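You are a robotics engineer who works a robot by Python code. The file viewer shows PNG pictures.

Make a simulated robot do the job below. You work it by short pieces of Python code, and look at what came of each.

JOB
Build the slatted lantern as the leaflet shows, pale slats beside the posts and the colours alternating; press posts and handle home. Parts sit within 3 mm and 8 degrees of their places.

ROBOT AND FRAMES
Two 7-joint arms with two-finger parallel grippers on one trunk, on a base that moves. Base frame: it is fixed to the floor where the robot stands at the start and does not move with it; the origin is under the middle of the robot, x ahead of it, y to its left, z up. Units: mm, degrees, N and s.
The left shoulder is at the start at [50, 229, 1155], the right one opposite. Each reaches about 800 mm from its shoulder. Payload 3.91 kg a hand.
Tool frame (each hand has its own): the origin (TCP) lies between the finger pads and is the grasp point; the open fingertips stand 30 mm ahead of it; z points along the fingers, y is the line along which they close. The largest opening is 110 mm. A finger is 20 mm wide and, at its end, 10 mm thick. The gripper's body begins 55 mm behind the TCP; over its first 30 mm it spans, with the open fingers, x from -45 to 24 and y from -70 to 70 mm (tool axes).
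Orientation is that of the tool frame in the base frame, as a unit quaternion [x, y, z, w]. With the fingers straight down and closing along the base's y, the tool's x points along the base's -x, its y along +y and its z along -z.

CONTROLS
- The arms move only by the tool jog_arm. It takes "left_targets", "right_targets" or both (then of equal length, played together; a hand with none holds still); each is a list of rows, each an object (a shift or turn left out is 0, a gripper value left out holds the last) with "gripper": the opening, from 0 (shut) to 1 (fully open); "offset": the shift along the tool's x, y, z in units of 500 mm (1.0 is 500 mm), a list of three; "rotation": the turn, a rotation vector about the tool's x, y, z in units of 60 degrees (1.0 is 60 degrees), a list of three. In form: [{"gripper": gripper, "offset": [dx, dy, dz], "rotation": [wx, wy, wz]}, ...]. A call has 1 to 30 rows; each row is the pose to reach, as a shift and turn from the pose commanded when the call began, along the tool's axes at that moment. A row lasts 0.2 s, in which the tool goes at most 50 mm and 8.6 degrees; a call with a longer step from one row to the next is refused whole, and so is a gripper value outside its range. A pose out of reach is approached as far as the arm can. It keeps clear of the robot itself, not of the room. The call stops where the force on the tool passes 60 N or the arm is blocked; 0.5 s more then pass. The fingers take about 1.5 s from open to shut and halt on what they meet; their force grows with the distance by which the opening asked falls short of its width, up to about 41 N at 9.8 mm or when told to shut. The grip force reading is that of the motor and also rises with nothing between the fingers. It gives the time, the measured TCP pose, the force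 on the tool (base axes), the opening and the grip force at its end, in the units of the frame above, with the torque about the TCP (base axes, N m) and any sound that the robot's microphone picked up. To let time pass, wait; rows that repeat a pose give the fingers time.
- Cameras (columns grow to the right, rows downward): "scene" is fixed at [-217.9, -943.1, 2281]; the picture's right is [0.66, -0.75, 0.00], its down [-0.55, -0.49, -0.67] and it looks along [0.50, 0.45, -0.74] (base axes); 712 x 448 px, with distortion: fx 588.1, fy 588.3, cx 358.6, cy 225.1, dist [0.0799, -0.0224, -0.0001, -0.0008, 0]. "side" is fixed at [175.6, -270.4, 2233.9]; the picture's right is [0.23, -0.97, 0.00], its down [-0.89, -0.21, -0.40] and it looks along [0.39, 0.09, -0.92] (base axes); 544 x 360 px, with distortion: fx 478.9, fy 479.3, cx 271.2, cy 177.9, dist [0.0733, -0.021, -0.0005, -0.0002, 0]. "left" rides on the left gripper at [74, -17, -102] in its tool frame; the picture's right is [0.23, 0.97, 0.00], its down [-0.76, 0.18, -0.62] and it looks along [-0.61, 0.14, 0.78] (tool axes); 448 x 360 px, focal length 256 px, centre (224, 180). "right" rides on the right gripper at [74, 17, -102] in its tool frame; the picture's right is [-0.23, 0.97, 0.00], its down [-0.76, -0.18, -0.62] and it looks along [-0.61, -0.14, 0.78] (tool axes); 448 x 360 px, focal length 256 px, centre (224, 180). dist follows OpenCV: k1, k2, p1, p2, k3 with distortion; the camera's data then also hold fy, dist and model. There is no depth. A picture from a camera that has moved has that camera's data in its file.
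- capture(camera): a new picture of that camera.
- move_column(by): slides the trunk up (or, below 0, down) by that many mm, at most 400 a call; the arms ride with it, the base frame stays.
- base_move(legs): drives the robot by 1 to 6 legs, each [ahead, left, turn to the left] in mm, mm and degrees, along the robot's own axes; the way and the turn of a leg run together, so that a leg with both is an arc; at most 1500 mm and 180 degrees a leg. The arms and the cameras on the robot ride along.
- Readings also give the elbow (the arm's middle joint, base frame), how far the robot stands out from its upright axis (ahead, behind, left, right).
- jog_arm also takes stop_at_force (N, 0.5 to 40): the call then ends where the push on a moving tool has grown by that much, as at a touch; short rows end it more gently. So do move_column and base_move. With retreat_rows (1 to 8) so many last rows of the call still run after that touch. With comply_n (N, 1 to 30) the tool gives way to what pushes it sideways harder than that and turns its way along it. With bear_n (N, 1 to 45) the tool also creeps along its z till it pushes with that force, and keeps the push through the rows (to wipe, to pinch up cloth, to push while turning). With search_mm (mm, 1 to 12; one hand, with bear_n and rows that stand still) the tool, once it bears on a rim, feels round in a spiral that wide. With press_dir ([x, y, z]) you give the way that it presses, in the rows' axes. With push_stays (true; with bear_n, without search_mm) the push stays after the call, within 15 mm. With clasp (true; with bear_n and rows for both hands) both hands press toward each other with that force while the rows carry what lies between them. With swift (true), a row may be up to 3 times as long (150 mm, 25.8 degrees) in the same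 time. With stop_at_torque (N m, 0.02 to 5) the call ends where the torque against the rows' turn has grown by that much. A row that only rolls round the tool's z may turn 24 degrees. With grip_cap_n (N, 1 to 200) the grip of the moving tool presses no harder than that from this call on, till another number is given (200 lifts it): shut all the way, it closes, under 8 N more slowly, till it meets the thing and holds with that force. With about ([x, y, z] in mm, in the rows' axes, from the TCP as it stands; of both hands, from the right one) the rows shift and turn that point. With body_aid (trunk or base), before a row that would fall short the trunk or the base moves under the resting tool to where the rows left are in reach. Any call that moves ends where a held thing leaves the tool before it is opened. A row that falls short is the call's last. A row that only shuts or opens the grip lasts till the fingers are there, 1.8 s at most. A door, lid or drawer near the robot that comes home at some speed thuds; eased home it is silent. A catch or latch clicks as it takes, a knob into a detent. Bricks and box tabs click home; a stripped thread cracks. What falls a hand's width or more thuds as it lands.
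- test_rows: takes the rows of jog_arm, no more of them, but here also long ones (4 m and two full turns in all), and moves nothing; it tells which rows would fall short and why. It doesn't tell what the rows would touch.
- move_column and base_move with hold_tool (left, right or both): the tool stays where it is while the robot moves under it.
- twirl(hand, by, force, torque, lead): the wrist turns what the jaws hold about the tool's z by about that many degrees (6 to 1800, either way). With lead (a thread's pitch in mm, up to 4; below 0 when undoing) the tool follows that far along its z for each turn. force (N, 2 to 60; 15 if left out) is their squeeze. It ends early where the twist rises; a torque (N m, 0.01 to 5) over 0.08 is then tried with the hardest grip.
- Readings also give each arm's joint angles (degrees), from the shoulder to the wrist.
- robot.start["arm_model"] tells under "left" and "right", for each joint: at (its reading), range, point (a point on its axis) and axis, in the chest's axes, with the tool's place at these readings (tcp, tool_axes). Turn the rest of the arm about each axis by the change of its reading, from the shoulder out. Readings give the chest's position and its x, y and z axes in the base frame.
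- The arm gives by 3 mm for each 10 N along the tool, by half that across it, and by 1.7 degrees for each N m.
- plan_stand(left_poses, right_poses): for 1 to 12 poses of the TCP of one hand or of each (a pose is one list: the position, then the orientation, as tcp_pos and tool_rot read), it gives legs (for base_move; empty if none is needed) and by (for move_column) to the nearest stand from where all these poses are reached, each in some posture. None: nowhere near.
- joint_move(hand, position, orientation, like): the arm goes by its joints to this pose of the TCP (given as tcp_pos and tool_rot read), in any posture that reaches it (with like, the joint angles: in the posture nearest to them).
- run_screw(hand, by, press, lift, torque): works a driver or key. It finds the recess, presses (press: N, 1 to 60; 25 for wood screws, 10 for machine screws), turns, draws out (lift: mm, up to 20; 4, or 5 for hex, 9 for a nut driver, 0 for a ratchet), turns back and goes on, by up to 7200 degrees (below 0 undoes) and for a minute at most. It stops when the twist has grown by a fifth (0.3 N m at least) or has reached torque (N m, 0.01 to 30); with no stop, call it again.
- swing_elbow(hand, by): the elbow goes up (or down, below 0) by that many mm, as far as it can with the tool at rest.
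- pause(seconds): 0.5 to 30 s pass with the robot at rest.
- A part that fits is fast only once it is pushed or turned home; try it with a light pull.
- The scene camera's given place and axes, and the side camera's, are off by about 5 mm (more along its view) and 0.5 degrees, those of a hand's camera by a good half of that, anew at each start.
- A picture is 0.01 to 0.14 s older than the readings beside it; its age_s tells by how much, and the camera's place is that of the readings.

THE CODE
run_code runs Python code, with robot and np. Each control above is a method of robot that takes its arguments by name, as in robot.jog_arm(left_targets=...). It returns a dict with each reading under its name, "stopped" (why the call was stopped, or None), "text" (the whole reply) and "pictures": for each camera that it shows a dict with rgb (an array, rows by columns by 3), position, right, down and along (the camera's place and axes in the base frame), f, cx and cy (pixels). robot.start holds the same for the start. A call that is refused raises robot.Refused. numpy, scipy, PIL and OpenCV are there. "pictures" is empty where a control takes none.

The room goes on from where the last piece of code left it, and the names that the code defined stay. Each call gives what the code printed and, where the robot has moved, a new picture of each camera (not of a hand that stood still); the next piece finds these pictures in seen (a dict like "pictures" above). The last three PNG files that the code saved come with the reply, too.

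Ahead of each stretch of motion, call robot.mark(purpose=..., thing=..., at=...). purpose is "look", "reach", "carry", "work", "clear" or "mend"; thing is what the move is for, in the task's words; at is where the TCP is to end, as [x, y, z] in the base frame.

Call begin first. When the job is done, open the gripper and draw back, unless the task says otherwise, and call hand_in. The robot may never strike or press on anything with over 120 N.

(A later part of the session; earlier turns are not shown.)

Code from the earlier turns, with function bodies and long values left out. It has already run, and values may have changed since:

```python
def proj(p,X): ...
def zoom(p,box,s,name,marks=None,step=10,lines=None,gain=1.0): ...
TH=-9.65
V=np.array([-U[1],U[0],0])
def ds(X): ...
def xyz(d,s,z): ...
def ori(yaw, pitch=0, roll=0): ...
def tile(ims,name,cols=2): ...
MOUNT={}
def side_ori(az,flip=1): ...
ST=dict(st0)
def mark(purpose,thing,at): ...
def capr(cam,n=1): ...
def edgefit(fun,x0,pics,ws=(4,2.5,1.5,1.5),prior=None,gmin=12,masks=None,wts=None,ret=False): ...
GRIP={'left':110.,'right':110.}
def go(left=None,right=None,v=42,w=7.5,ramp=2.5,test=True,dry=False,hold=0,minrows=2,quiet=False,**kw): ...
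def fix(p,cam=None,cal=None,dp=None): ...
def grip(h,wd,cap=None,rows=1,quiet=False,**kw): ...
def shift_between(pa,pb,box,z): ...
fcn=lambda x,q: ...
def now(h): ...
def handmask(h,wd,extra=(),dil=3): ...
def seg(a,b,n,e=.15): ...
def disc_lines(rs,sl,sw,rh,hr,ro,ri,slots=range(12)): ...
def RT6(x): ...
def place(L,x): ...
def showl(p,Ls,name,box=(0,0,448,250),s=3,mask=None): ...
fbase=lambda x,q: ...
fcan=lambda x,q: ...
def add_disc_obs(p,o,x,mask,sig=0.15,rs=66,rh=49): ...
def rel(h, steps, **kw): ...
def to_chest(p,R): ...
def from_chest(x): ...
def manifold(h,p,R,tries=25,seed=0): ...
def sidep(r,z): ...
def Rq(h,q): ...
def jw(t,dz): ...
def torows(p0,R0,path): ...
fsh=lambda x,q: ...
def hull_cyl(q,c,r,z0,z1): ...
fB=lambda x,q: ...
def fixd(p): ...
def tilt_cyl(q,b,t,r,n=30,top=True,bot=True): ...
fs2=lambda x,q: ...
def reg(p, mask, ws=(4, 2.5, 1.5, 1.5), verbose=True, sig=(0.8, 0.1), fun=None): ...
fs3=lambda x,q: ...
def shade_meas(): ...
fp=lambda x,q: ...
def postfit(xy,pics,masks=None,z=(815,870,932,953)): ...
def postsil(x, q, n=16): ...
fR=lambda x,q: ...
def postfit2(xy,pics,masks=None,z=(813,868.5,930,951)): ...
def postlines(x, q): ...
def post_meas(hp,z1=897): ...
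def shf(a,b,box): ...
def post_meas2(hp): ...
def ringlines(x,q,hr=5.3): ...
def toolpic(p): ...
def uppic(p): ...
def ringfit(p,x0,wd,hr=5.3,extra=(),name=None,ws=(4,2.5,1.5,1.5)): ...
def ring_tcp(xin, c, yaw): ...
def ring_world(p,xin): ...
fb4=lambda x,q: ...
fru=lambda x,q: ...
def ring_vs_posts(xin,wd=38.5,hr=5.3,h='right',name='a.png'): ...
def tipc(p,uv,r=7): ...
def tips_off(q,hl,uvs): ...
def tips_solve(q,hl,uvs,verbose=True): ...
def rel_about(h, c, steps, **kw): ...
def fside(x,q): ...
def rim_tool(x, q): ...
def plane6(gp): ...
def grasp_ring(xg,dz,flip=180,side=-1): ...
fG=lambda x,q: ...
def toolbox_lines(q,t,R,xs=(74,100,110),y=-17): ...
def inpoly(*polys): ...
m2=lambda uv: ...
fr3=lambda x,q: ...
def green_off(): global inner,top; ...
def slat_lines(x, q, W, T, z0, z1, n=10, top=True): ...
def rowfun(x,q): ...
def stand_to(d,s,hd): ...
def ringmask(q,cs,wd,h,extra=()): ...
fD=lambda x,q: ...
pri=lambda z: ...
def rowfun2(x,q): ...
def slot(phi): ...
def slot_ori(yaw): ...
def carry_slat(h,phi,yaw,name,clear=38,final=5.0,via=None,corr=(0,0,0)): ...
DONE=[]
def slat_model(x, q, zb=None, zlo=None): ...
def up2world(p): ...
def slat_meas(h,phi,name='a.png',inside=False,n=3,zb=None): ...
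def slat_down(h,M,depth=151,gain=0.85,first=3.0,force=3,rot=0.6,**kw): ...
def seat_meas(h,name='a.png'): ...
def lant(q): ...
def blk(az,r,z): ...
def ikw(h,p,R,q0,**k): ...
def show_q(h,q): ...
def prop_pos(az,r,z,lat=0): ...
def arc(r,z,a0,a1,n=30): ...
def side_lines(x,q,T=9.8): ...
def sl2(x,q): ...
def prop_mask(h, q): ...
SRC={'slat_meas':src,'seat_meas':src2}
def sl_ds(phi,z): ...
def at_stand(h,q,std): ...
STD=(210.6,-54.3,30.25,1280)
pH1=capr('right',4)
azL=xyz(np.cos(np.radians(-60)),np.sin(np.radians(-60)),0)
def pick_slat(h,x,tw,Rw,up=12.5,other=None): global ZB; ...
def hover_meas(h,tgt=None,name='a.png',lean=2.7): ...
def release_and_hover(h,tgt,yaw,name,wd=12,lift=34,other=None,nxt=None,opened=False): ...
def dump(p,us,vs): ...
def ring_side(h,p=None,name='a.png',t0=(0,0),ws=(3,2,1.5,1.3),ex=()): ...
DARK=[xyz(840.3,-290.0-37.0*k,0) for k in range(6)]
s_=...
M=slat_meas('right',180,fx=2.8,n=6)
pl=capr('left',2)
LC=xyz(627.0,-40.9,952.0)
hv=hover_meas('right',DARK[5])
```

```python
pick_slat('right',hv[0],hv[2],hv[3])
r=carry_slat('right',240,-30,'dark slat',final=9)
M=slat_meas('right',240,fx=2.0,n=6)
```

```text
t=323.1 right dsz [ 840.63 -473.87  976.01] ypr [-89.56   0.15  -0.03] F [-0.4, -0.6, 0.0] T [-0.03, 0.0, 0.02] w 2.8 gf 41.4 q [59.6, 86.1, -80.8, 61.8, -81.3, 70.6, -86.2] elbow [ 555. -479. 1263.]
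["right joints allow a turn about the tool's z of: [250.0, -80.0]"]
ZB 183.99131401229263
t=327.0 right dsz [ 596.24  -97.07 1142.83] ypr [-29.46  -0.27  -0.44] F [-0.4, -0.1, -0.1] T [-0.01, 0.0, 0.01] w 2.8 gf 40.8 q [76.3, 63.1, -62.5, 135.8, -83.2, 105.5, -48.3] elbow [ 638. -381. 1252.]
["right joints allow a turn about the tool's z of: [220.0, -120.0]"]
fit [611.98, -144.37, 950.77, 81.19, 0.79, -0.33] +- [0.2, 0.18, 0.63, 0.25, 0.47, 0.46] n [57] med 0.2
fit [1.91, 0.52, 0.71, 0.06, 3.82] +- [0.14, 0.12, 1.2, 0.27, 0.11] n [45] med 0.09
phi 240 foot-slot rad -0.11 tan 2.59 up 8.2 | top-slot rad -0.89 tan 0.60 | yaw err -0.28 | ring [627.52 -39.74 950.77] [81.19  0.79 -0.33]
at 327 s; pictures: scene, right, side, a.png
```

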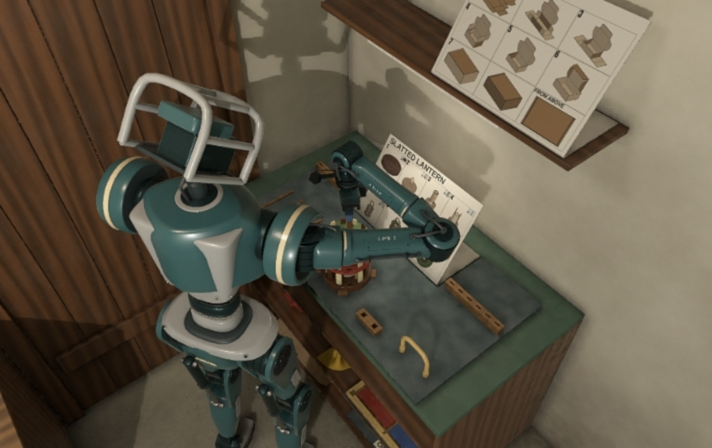

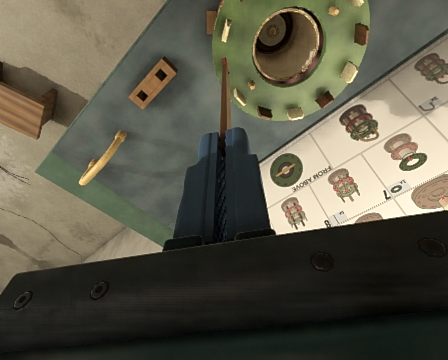

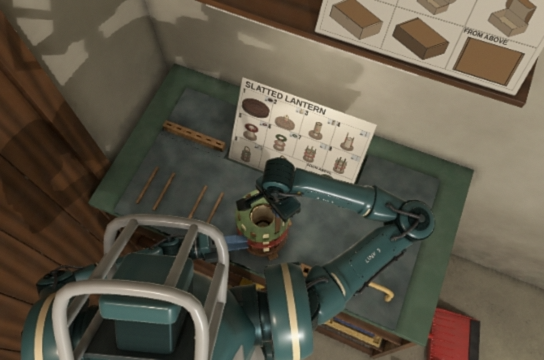

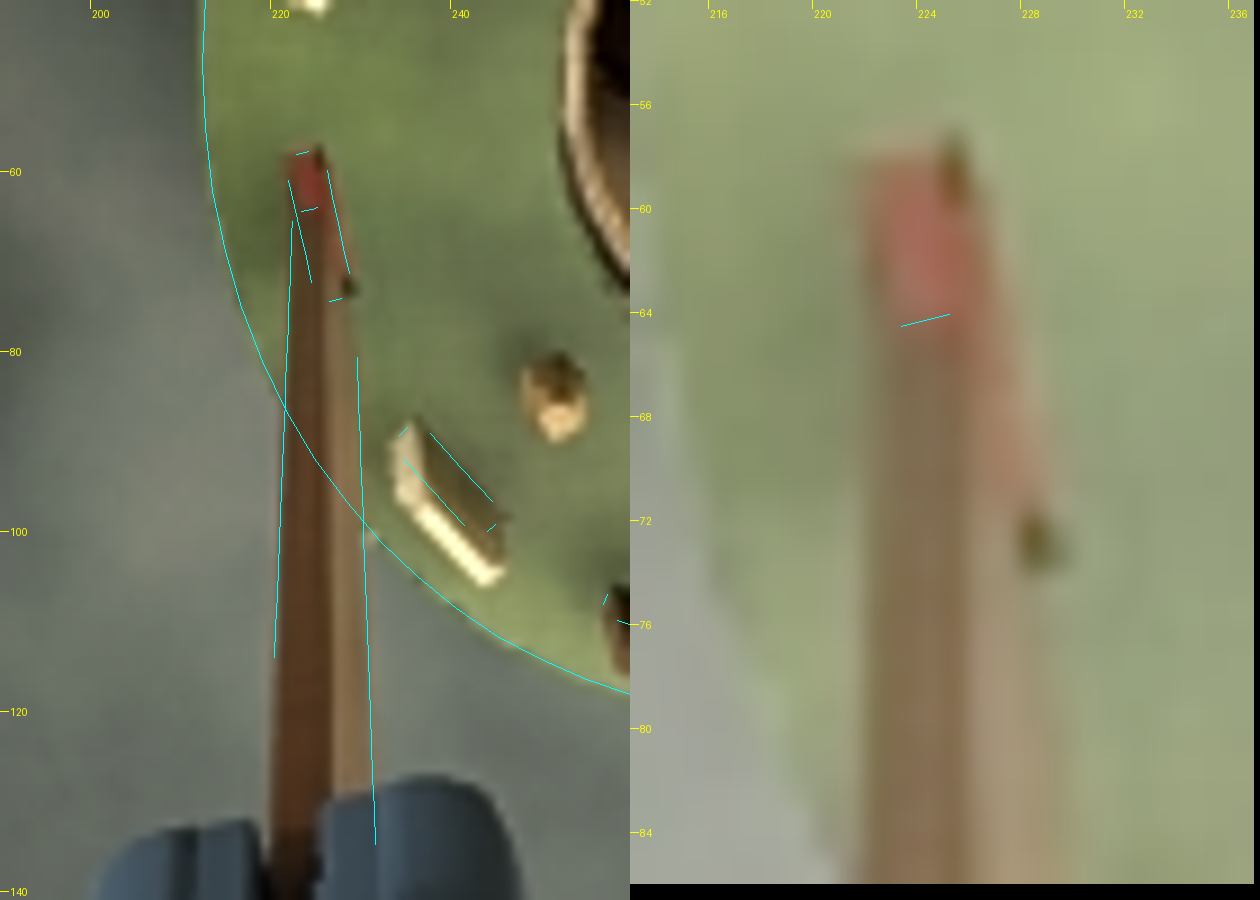

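```python
d=slat_down('right',M,depth=152.5,force=3.5,rot=0.75,gain=0.95,first=4.5)
seat_meas('right'); pl=capr('left',2); zoom(pl,(0,0,448,200),3,'b.png',step=20,gain=1.4)
```

```text
t=334.2 right dsz [595.5  -96.85 985.8 ] ypr [-28.98   0.19  -0.1 ] F [-0.6, 0.4, 0.1] T [-0.07, 0.05, 0.02] w 2.8 gf 40.9 q [56.1, 63.9, -77.2, 132.6, -112.6, 86.6, -53.1] elbow [ 621. -393. 1201.]
STOPPED stopped in row 24 (right hand): the force on the tool changed by as much as was asked; the commanded pose now lies on the row's line, as far along as the tool got
["right joints allow a turn about the tool's z of: [230.0, -120.0]", "stopped in row 24 (right hand): the force on the tool changed by as much as was asked; the commanded pose now lies on the row's line, as far along as the tool got"]
foot below ring top: 148.8
fit [613.33, -144.68, 950.2, 81.4, 0.15, -0.34] +- [0.07, 0.08, 0.16, 0.86, 0.27, 0.19] n [45] med 0.19
ring [628.9  -39.82 950.2 ] [81.4   0.15 -0.34] fingertips above ring 5.0
at 334 s; pictures: scene, right, side, a.png, b.png
```

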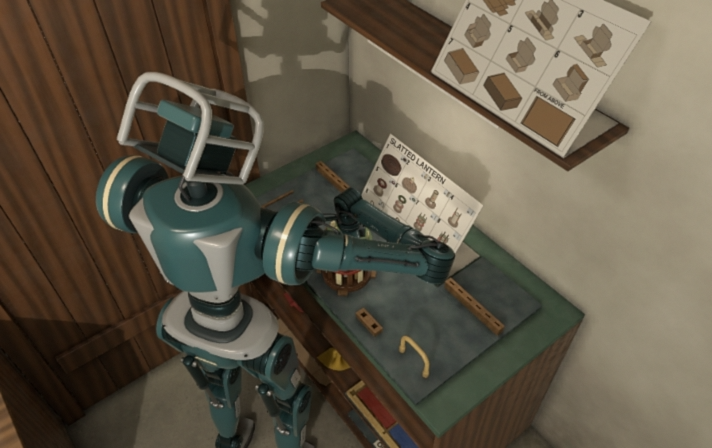

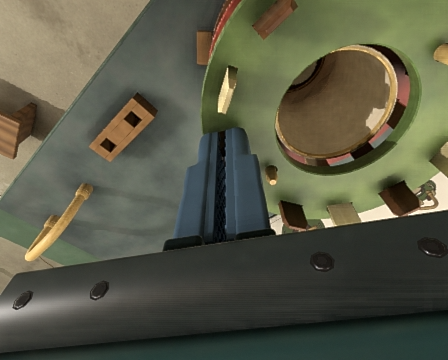

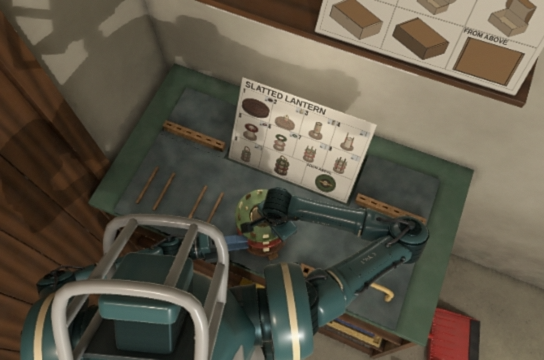

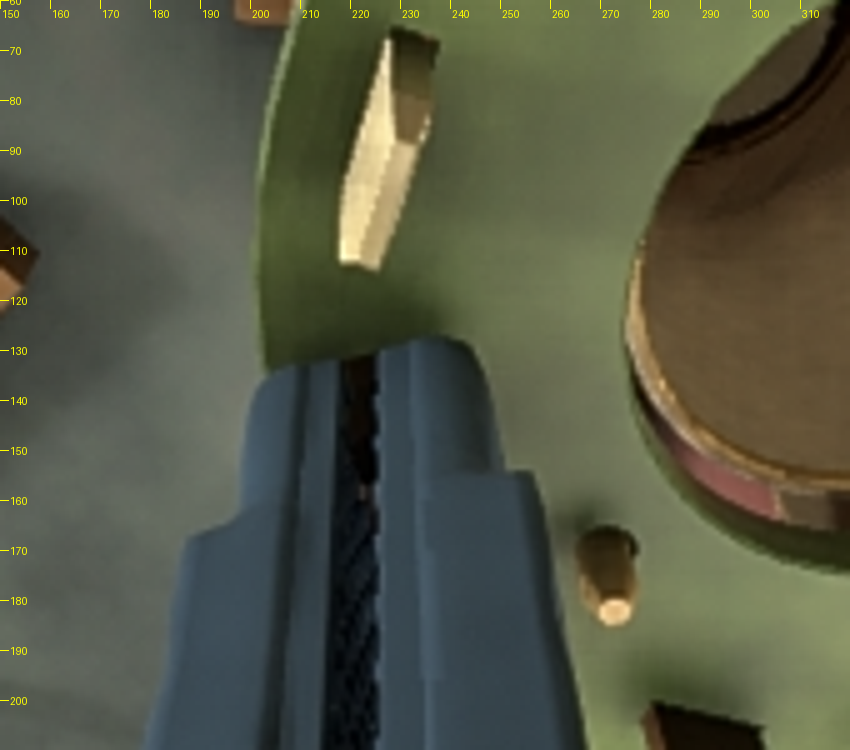

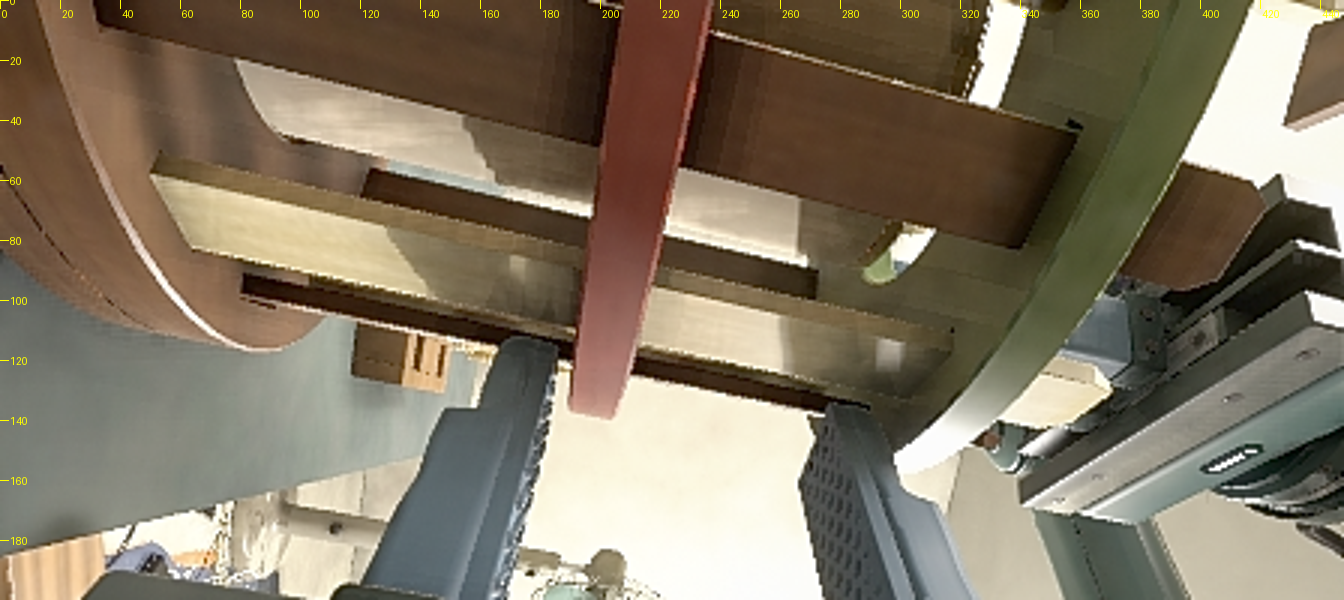

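```python
DONE.append(240)
pH3=capr('right',4); pH4=M['p']; ps=capr('scene',6); pd=capr('side',6)
ims=[zoom(pH1,(25,120,115,220),7,None,gain=1.3),zoom(pH3,(15,170,105,270),7,None,gain=1.3),zoom(pH4,(60,110,150,210),7,None,gain=1.3),zoom(ps,(385,325,445,391),10.5,None,gain=1.3)]
tile(ims,'a.png')
zoom(pd,(340,265,410,315),12,'b.png',gain=1.3)
```

```text
at 334 s; pictures: a.png, b.png
```

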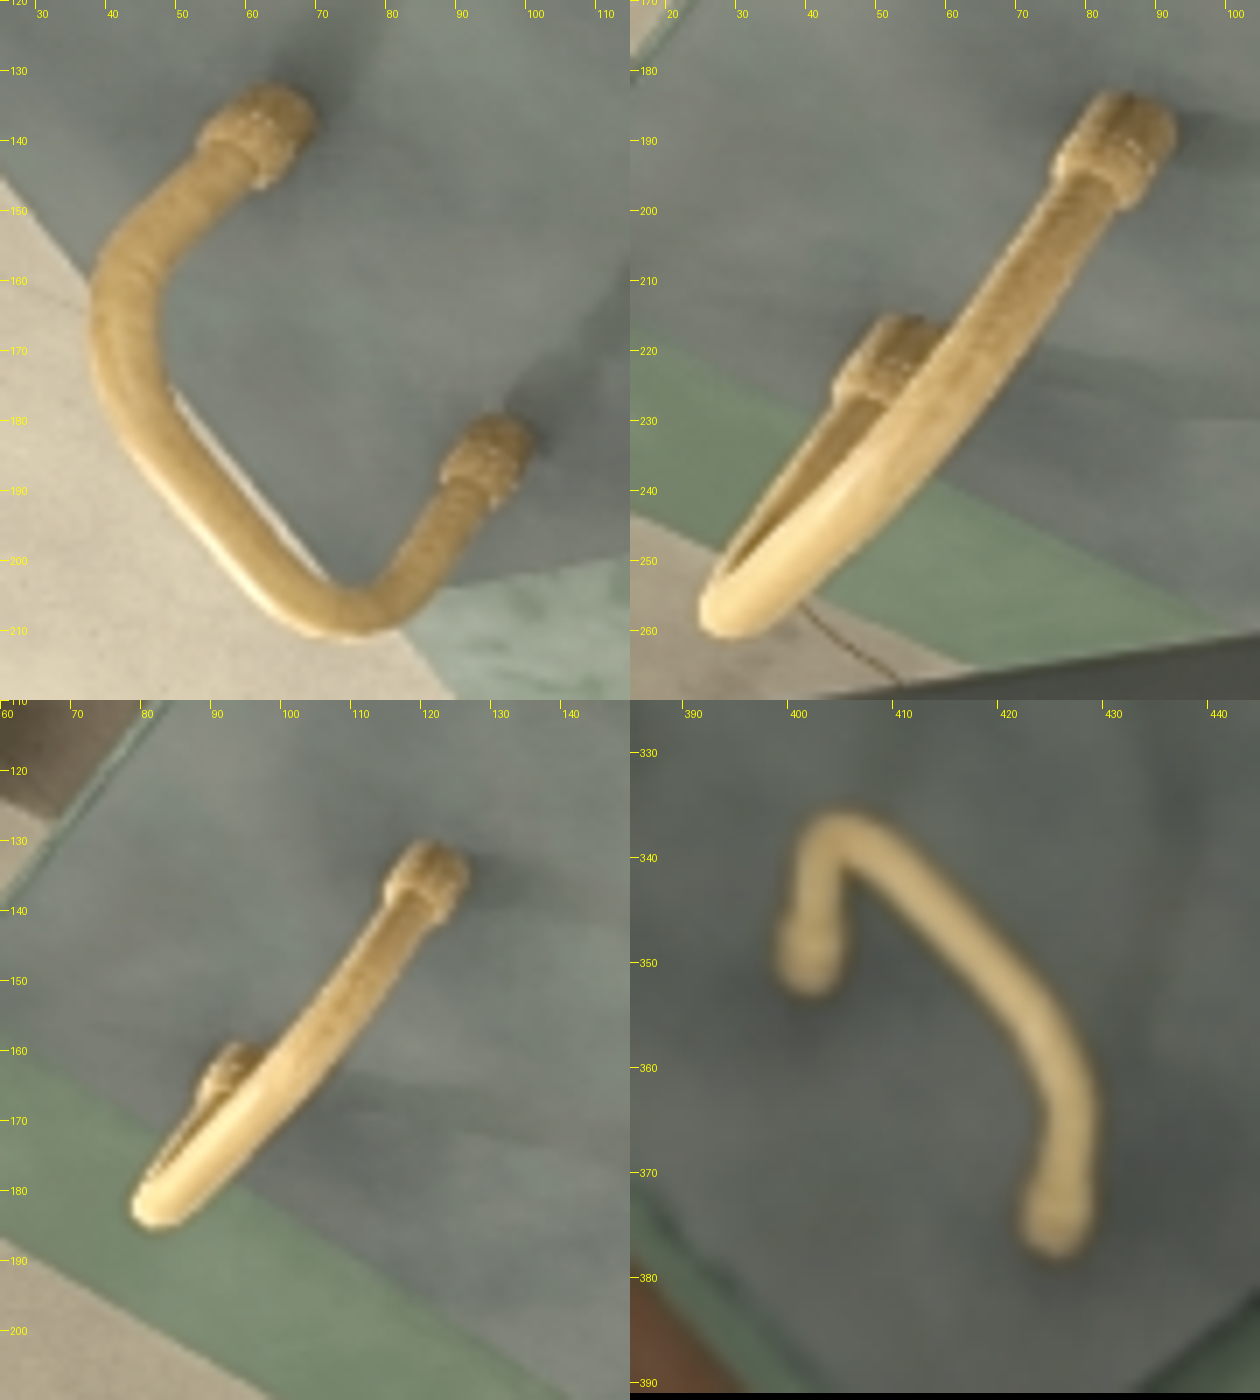

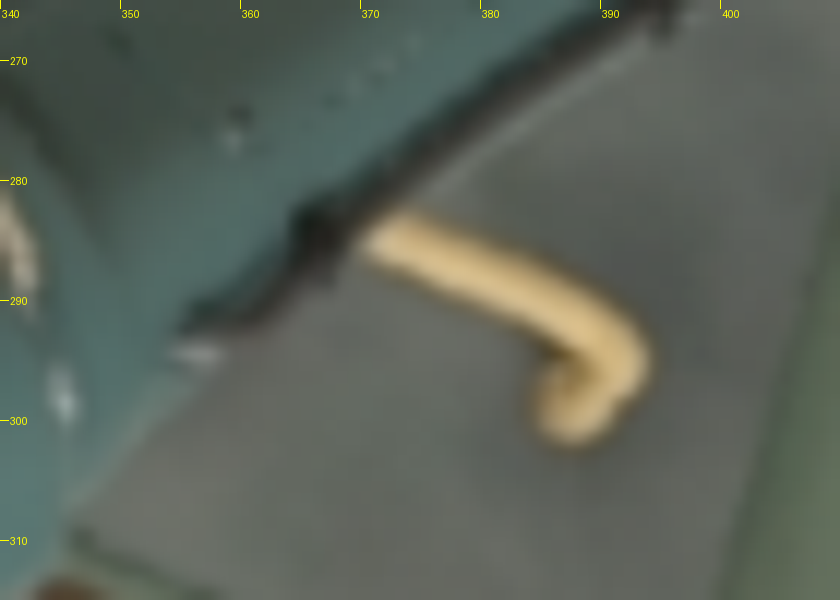

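```python
def h_axis(H,Rc,hs,W=49):
    a=np.radians(np.linspace(0,90,8))
    leg=np.c_[np.full(5,-W),np.zeros(5),np.linspace(hs+4,H-Rc,6)[:5]]
    ar=np.c_[-W+Rc-Rc*np.cos(a),np.zeros(8),H-Rc+Rc*np.sin(a)]
    top=np.c_[np.linspace(-W+Rc,W-Rc,8)[1:-1],np.zeros(6),np.full(6,H)]
    half=np.r_[leg,ar]; return np.r_[half,top,(half*[-1,1,1])[::-1]]
def tube_sil(C,r,q):
    T=np.gradient(C,axis=0); v=C-np.array(q['position']); n=np.cross(T,v); n/=np.linalg.norm(n,axis=1,keepdims=True)
    return [C+r*n,C-r*n]
def handle_lines(pose6,sh,q,W=49):
    H,Rc,rt,rs,hs=sh; t,R=RT6(pose6); Mx=R.as_matrix(); L=tube_sil(h_axis(H,Rc,hs,W)@Mx.T+t,rt,q)
    cam=Mx.T@(np.array(q['position'])-t)
    for sg in(-1,1):
        c=np.array([sg*W,0,0]); L+=tube_sil(np.c_[np.full(4,sg*W),np.zeros(4),np.linspace(2,hs-2,4)]@Mx.T+t,rs,q)
        a0=np.degrees(np.arctan2(cam[1],cam[0]-sg*W)); L.append((arc(rs,0,a0-70,a0+70,9)+c)@Mx.T+t)
    return L
hc=xyz(583,-409,792.5)
fH=lambda x,q: handle_lines([x[0],x[1],792.5,x[2],0,0],x[3:8],q)
pics=[fix(pH1),fix(pH3),fix(pH4),fix(ps)]
x0=[hc[0],hc[1],80.5,66,26,5.5,8,16]
def showH(x,name):
    tile([showl(q,fH(x,q),None,box=b,s=s) for q,b,s in zip(pics,((25,120,115,220),(15,170,105,270),(60,110,150,210),(385,325,445,391)),(7,7,7,10.5))],name)
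showH(x0,'a.png')
```

```text
at 334 s; pictures: a.png
```

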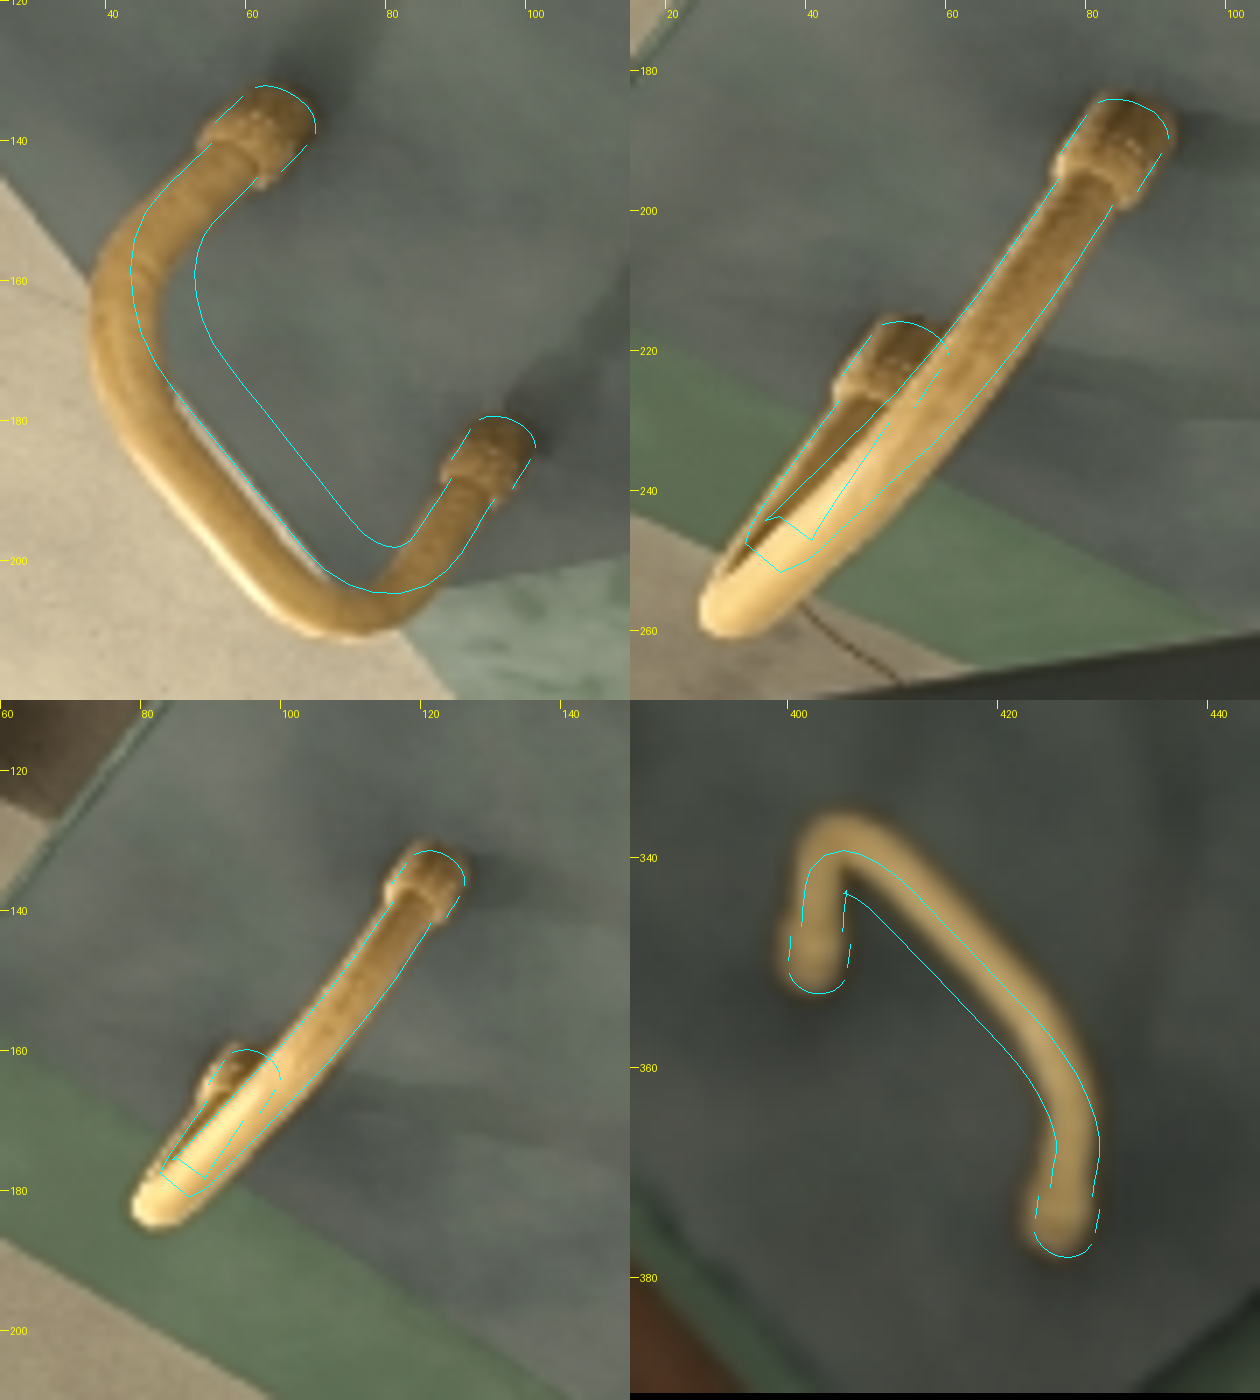

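```python
x0=[hc[0],hc[1],80.5,80,26,6,8.5,17]
xH=edgefit(fH,x0,pics,ws=(3,2,1.5,1.3),gmin=8,wts=[1,.6,.6,.5],prior=(x0,[3,3,3,5,5,1,1,1]))
print(ds(np.r_[xH[:2],0]),xH[2]-TH); showH(xH,'a.png')
```

```text
fit [505.8, -500.21, 80.18, 80.92, 26.09, 5.79, 8.12, 17.0] +- [0.09, 0.11, 0.11, 0.17, 0.7, 0.06, 0.13, 1.0] n [97, 86, 88, 98] med 0.22
[ 582.49 -408.35    0.  ] 89.82542800498616
at 334 s; pictures: a.png
```

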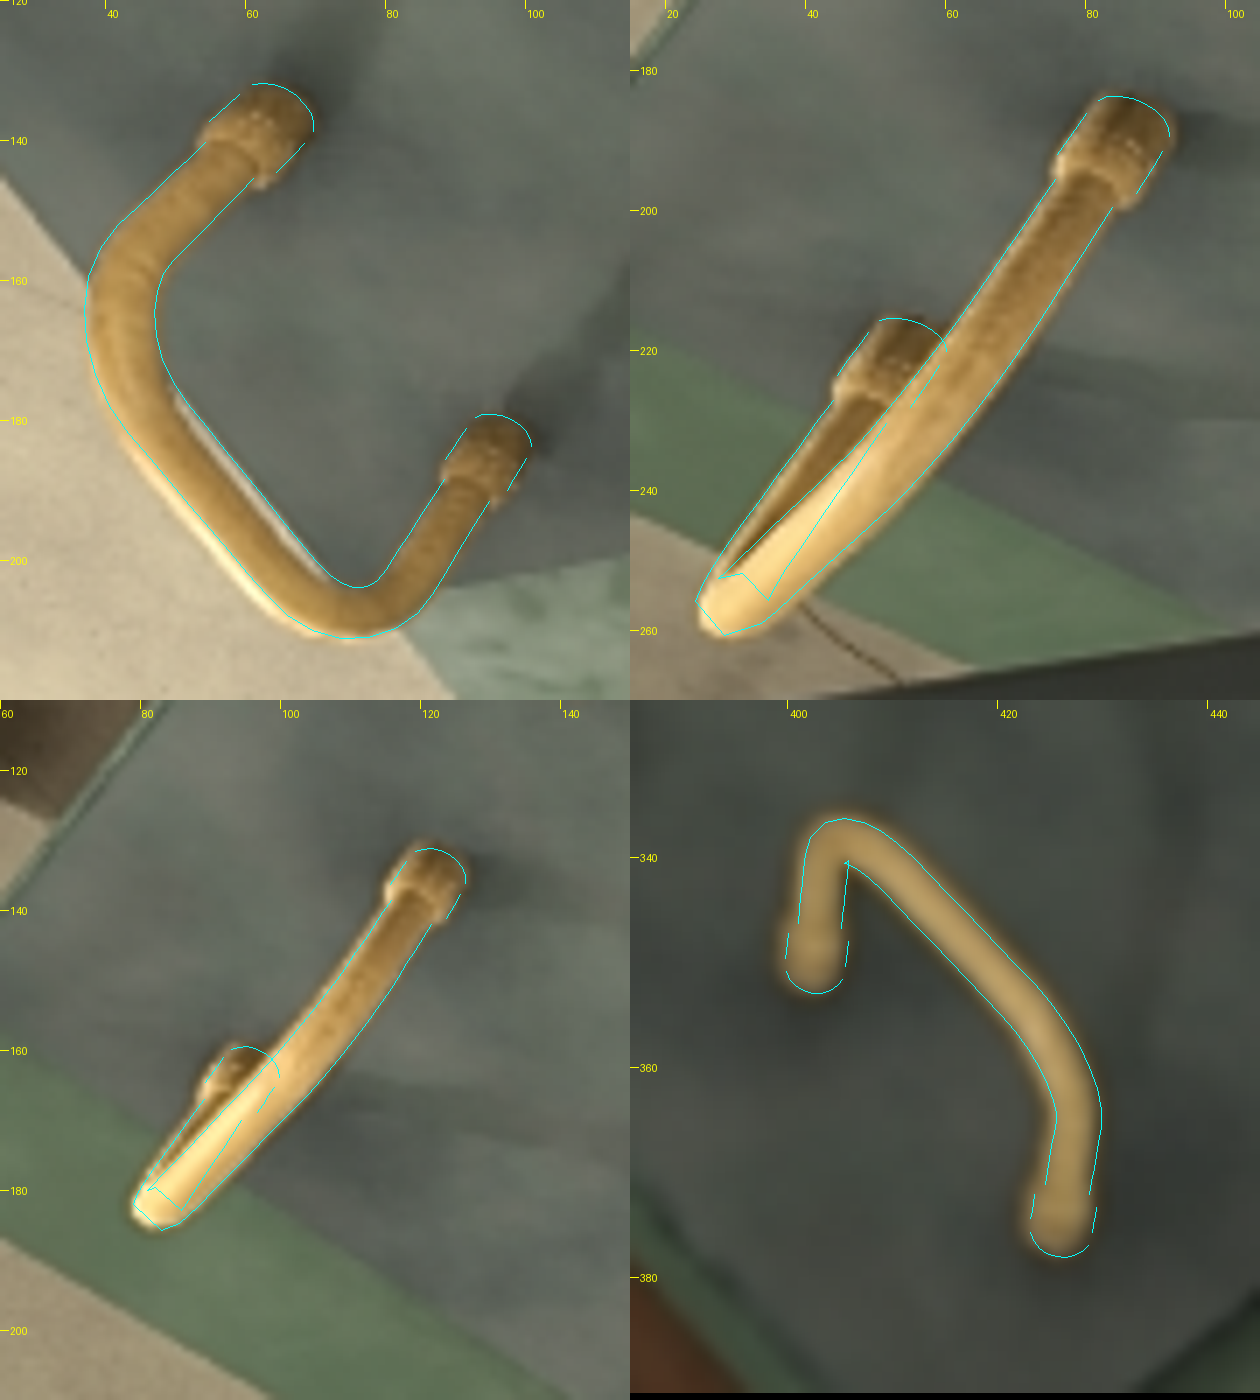

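```python
HC=np.array([xH[0],xH[1],792.5]); HSH=xH[3:8].copy(); HY=xH[2]
pl_,Rl_=now('left'); pr_,Rr_=now('right')
pLv=xyz(497,72,1005); RLv=side_ori(-38,1)
wl=[(pl_-azL*36,None,None,10),(pLv,RLv)]
RH=ori(HY-180)
wr=[(np.r_[pr_[:2],1031],None,12,12),(HC+30*V+[0,0,215],RH,40,70),(HC+[0,0,81+46],RH,40)]
g0=GRIP['right']; GRIP['right']=12
t=go(left=wl,right=wr,dry=True,v=42); GRIP['right']=g0
qv,*_=ikw('left',pLv,RLv,ST['left_joint angles'],w=0); at_stand('left',qv,STD)
```

```text
15 rows; every row is in reach
left [ 12.  39. -64. 118.  -4.   4. -59.] tcp [ 496.   73. 1002.] ypr [-128.   -0.   90.] tip [ 519.   54. 1002.] cam [470. 206. 985.] wrist [ 346.  189. 1002.] elb [  99.  358. 1037.]
at 334 s; pictures: scene, side
```

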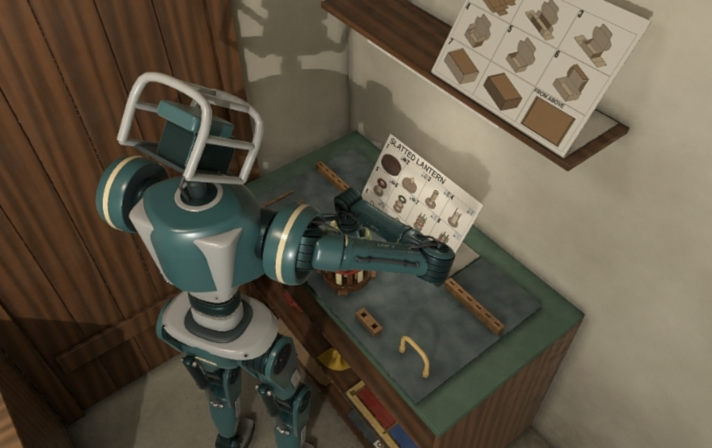

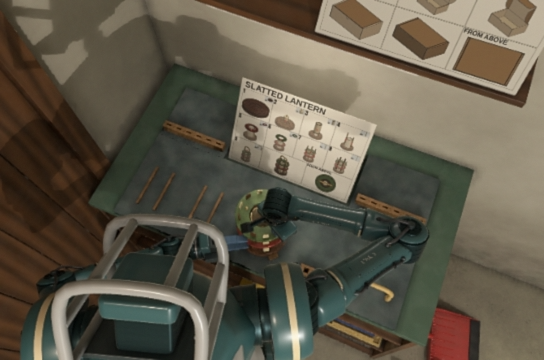

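```python
def vpic(h,p,R):
    q=dict(fix(MOUNT[h],h)); q['position']=p+R.apply(q['position'])
    for k in('right','down','along'): q[k]=R.apply(q[k])
    return q
for (d_,s_,z_,az_) in ((505,65,1000,-45),(510,70,995,-46),(520,80,995,-48),(530,90,990,-50),(540,90,990,-52)):
    p_=xyz(d_,s_,z_); R_=side_ori(az_,1); qv,*_=ikw('left',p_,R_,ST['left_joint angles'],w=0)
    print((d_,s_,z_,az_),qv.round(0),proj(vpic('left',p_,R_),np.array([np.r_[(LC+49*V)[:2],965],np.r_[(LC-49*V)[:2],965]])).round(0).tolist())
```

```text
(505, 65, 1000, -45) [ 23.  40. -73. 114.  -3.   9. -54.] [[196.0, 14.0], [192.0, 78.0]]
(510, 70, 995, -46) [ 25.  40. -74. 112.  -3.  11. -53.] [[202.0, 23.0], [196.0, 82.0]]
(520, 80, 995, -48) [ 30.  40. -77. 109.  -3.  15. -50.] [[199.0, 37.0], [195.0, 88.0]]
(530, 90, 990, -50) [ 33.  40. -79. 105.  -3.  19. -47.] [[204.0, 52.0], [198.0, 94.0]]
(540, 90, 990, -52) [ 37.  38. -81. 102.  -3.  21. -45.] [[202.0, 59.0], [198.0, 96.0]]
at 334 s; pictures: none, as the robot has not moved
```

```python
pLv=xyz(533,90,992); RLv=side_ori(-50,1)
mark('clear','dark slat',pr_+[0,0,40]); grip('right',12,quiet=True)
pl_,Rl_=now('left')
wl=[(pl_-azL*36,None,None,10),(pLv,RLv)]
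mark('reach','handle',HC+[0,0,81])
r=go(left=wl,right=wr,v=40)
PROP=False
pR=capr('right',4); pl=capr('left',4)
q=fix(pR); x0=[HC[0],HC[1],792.5,HY]
fH2=lambda x,q: handle_lines([x[0],x[1],x[2],x[3],0,0],HSH,q)
xh=edgefit(fH2,x0,[q],masks=[handmask('right',40,dil=2)],ws=(4,2.5,1.5,1.3),gmin=8,prior=(x0,[3,3,1.5,1]))
showl(q,fH2(xh,q),'a.png',box=(150,0,300,250),s=4)
zoom(pl,(0,0,448,230),3,'b.png',step=20,gain=1.3)
```

```text
t=338.6 left dsz [532.66  89.31 992.94] ypr [-140.14    0.19   89.97] F [0.3, 0.7, 0.2] T [-0.01, -0.02, 0.0] w 51.5 gf 0.1 q [34.0, 39.5, -78.9, 105.2, -4.0, 18.4, -45.8] elbow [ 172.  397. 1075.]
t=338.6 right dsz [ 580.24 -410.87  918.64] ypr [-90.15   0.28  -0.17] F [0.0, -0.3, -0.5] T [0.01, -0.01, 0.05] w 39.5 gf 0.0 q [48.2, 114.0, -104.3, 122.1, -107.0, 36.9, -45.5] elbow [ 443. -523. 1352.]
["left joints allow a turn about the tool's z of: [180.0, -270.0]", "right joints allow a turn about the tool's z of: [240.0, -130.0]"]
fit [504.69, -499.07, 794.3, 79.76] +- [0.08, 0.1, 0.34, 0.1] n [78] med 0.35
at 339 s; pictures: scene, right, left, side, a.png, b.png
```

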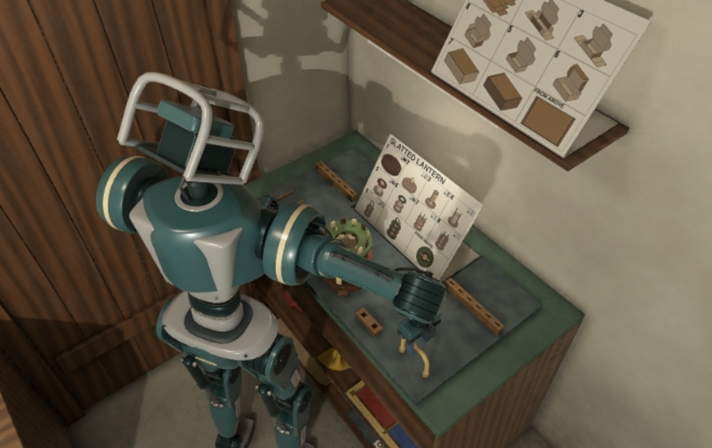

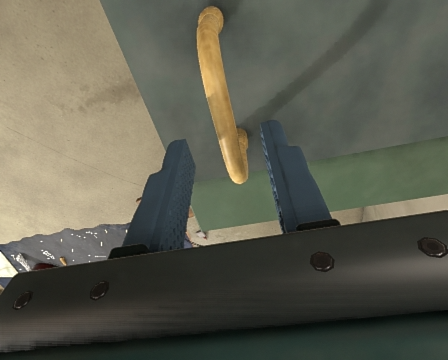

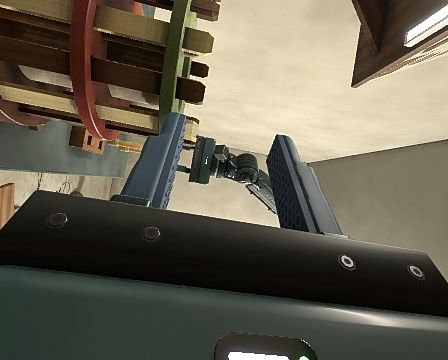

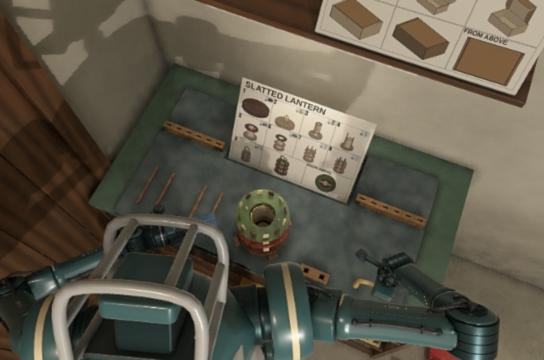

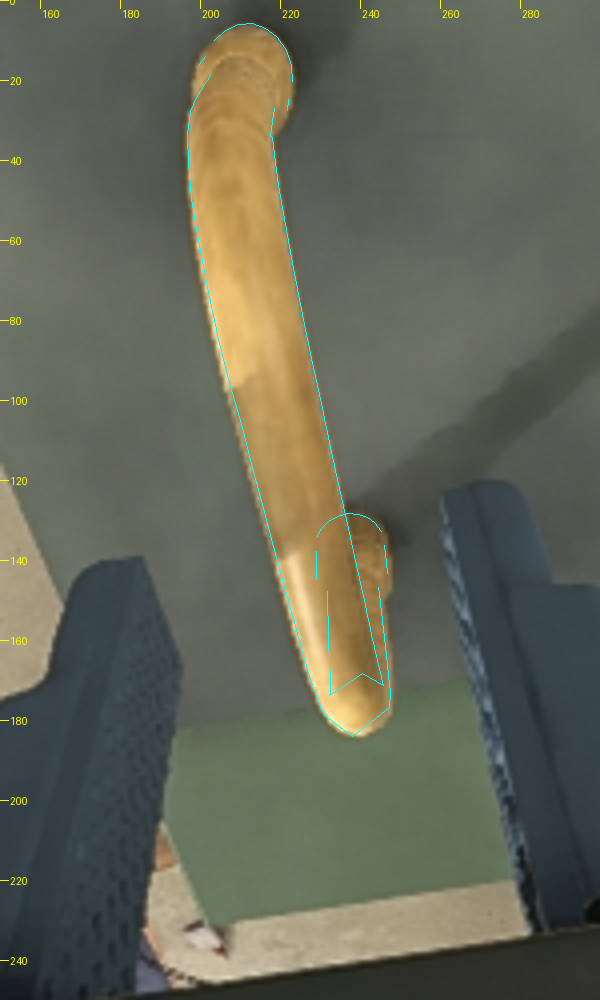

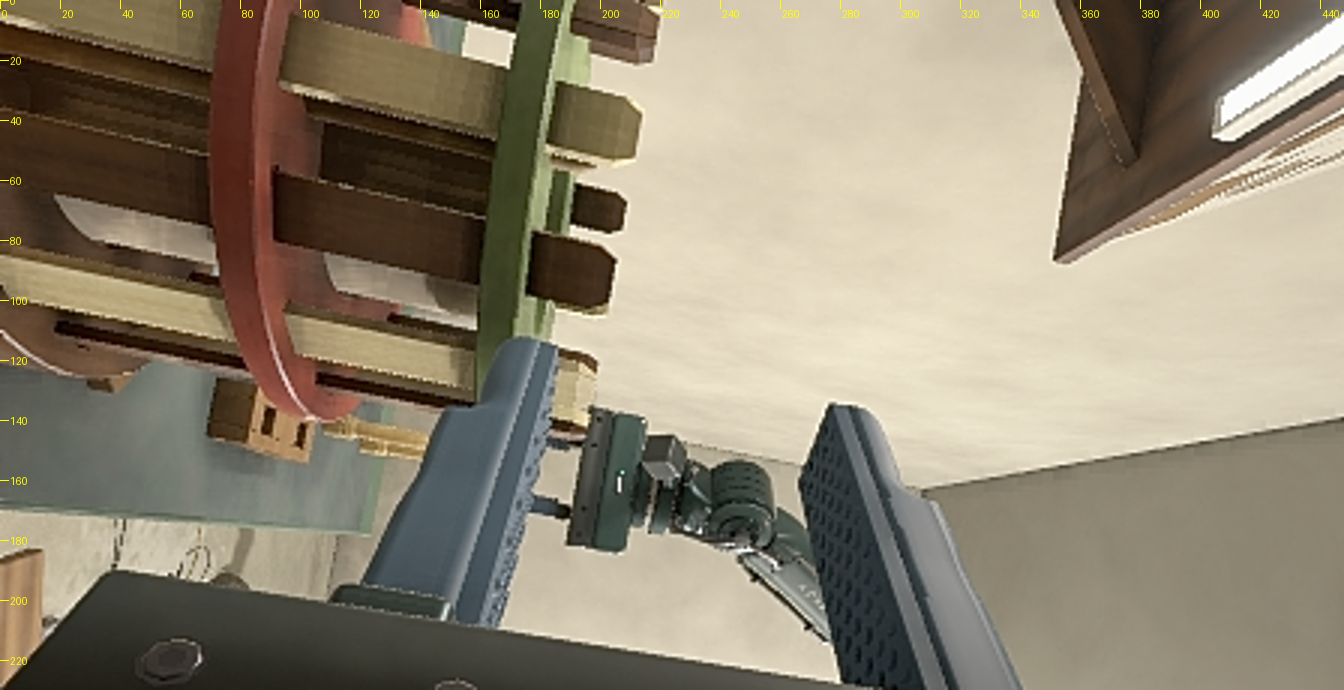

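```python
def handle_lines(pose6,sh,q,W=49):
    H,Rc,rt,rs,hs=sh; t,R=RT6(pose6); Mx=R.as_matrix(); C=h_axis(H,Rc,hs,W)@Mx.T+t
    L=tube_sil(C,rt,q); cam=Mx.T@(np.array(q['position'])-t)
    for sg in(-1,1):
        c=np.array([sg*W,0,0]); L+=tube_sil(np.c_[np.full(4,sg*W),np.zeros(4),np.linspace(2,hs-2,4)]@Mx.T+t,rs,q)
        a0=np.degrees(np.arctan2(cam[1],cam[0]-sg*W)); L.append((arc(rs,0,a0-85,a0+85,13)+c)@Mx.T+t)
    return L
f3=lambda x,q: handle_lines([x[0],x[1],x[2],x[3],0,0],[x[4],HSH[1],x[5],x[6],17],q)
x0=[*xh,81,5.9,8.2]
xh2=edgefit(f3,x0,[q],masks=[handmask('right',40,dil=2)],ws=(2,1.5,1.3),gmin=8,prior=([HC[0],HC[1],792.5,HY,81,5.9,8.2],[3,3,1,1,.5,.3,.3]))
showl(q,f3(xh2,q),'a.png',box=(170,0,280,200),s=5)
tw,Rw=up2world(pR); bar=np.array([xh2[0],xh2[1],xh2[2]+xh2[4]]); print('bar - tcp (upright tool)',Rw.inv().apply(bar-tw),'yaw diff',(xh2[3]-np.degrees(np.arctan2(*Rw.apply([1,0,0])[[1,0]]))+90)%180-90, ds(tw),Rw.as_euler('ZYX',degrees=True))
```

```text
fit [504.21, -499.9, 793.29, 80.07, 80.89, 6.18, 8.92] +- [0.1, 0.14, 0.45, 0.08, 0.44, 0.06, 0.11] n [95] med 0.25
bar - tcp (upright tool) [ -2.06   0.89 -44.8 ] yaw diff -0.09881058587870939 [ 580.14 -410.6   918.97] [-99.83   0.3   -0.21]
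at 339 s; pictures: a.png
```

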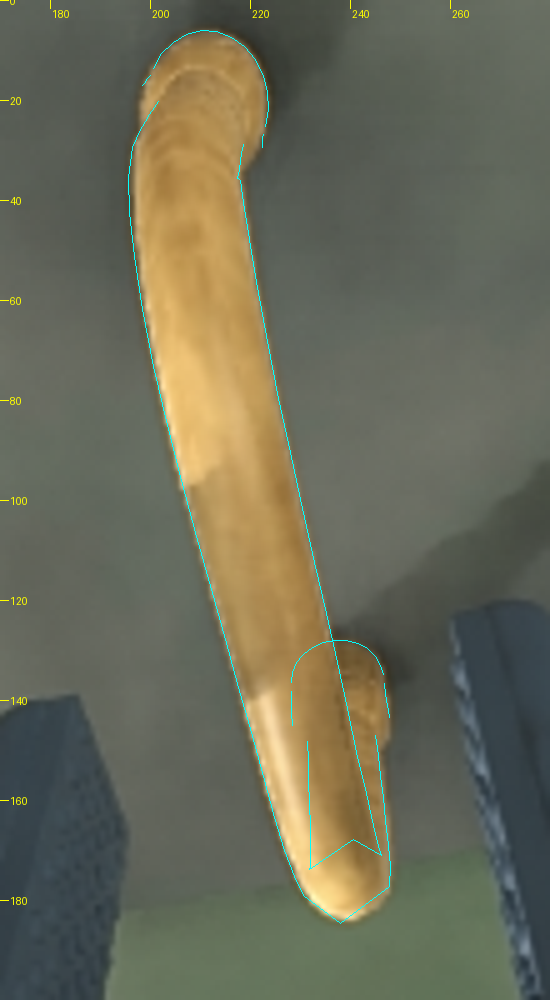

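```python
HSH=np.array([80.9,26.1,6.1,8.8,17.0])
dd=bar-tw
rel('right',[([dd[0],dd[1],-14],None,40),([dd[0],dd[1],dd[2]],None,24)],v=18,ramp=1.5,quiet=True)
r=grip('right',0,200)
pR=capr('right',4); u=uppic(pR)
def handle_tool(p,x0=None,name='a.png',ex=(),ws=(3,2,1.5,1.3)):
    u=uppic(p); x0=x0 if x0 is not None else [0,0,0,0,0,0]
    def f(x,q):
        # bar centre at x[:3]; yaw, rx, ry about the bar centre
        t,R=RT6(x); return handle_lines([*(t-R.apply([0,0,HSH[0]])),*x[3:]],HSH,q)
    x=edgefit(f,x0,[u],masks=[handmask('right',ST['right_gripper_width'],ex,dil=1)],ws=ws,gmin=6,prior=([0,0,0,0,0,0],[2,.3,1.0,.3,1.5,.6]))
    if name: showl(u,f(x,u),name,box=(170,0,280,200),s=5)
    t,R=RT6(x); feet=[t+R.apply([sg*49,0,-HSH[0]]) for sg in(-1,1)]; print('feet in tool',feet)
    return x,feet
xt,feet=handle_tool(pR)
```

```text
t=340.7 right dsz [ 581.11 -406.98  873.72] ypr [-90.08   0.29  -0.21] F [-0.6, -0.2, -0.7] T [-0.01, 0.05, -0.05] w 10.2 gf 41.0 q [47.4, 106.0, -109.4, 116.7, -113.9, 31.7, -38.0] elbow [ 476. -518. 1322.]
["right joints allow a turn about the tool's z of: [240.0, -140.0]"]
fit [0.26, -0.06, 0.38, -0.07, 0.44, -0.35] +- [0.27, 0.1, 0.4, 0.09, 0.08, 0.24] n [52] med 0.17
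feet in tool [array([-48.24,   0.62, -80.82]), array([ 49.76,   0.5 , -80.22])]
at 341 s; pictures: scene, right, side, a.png
```

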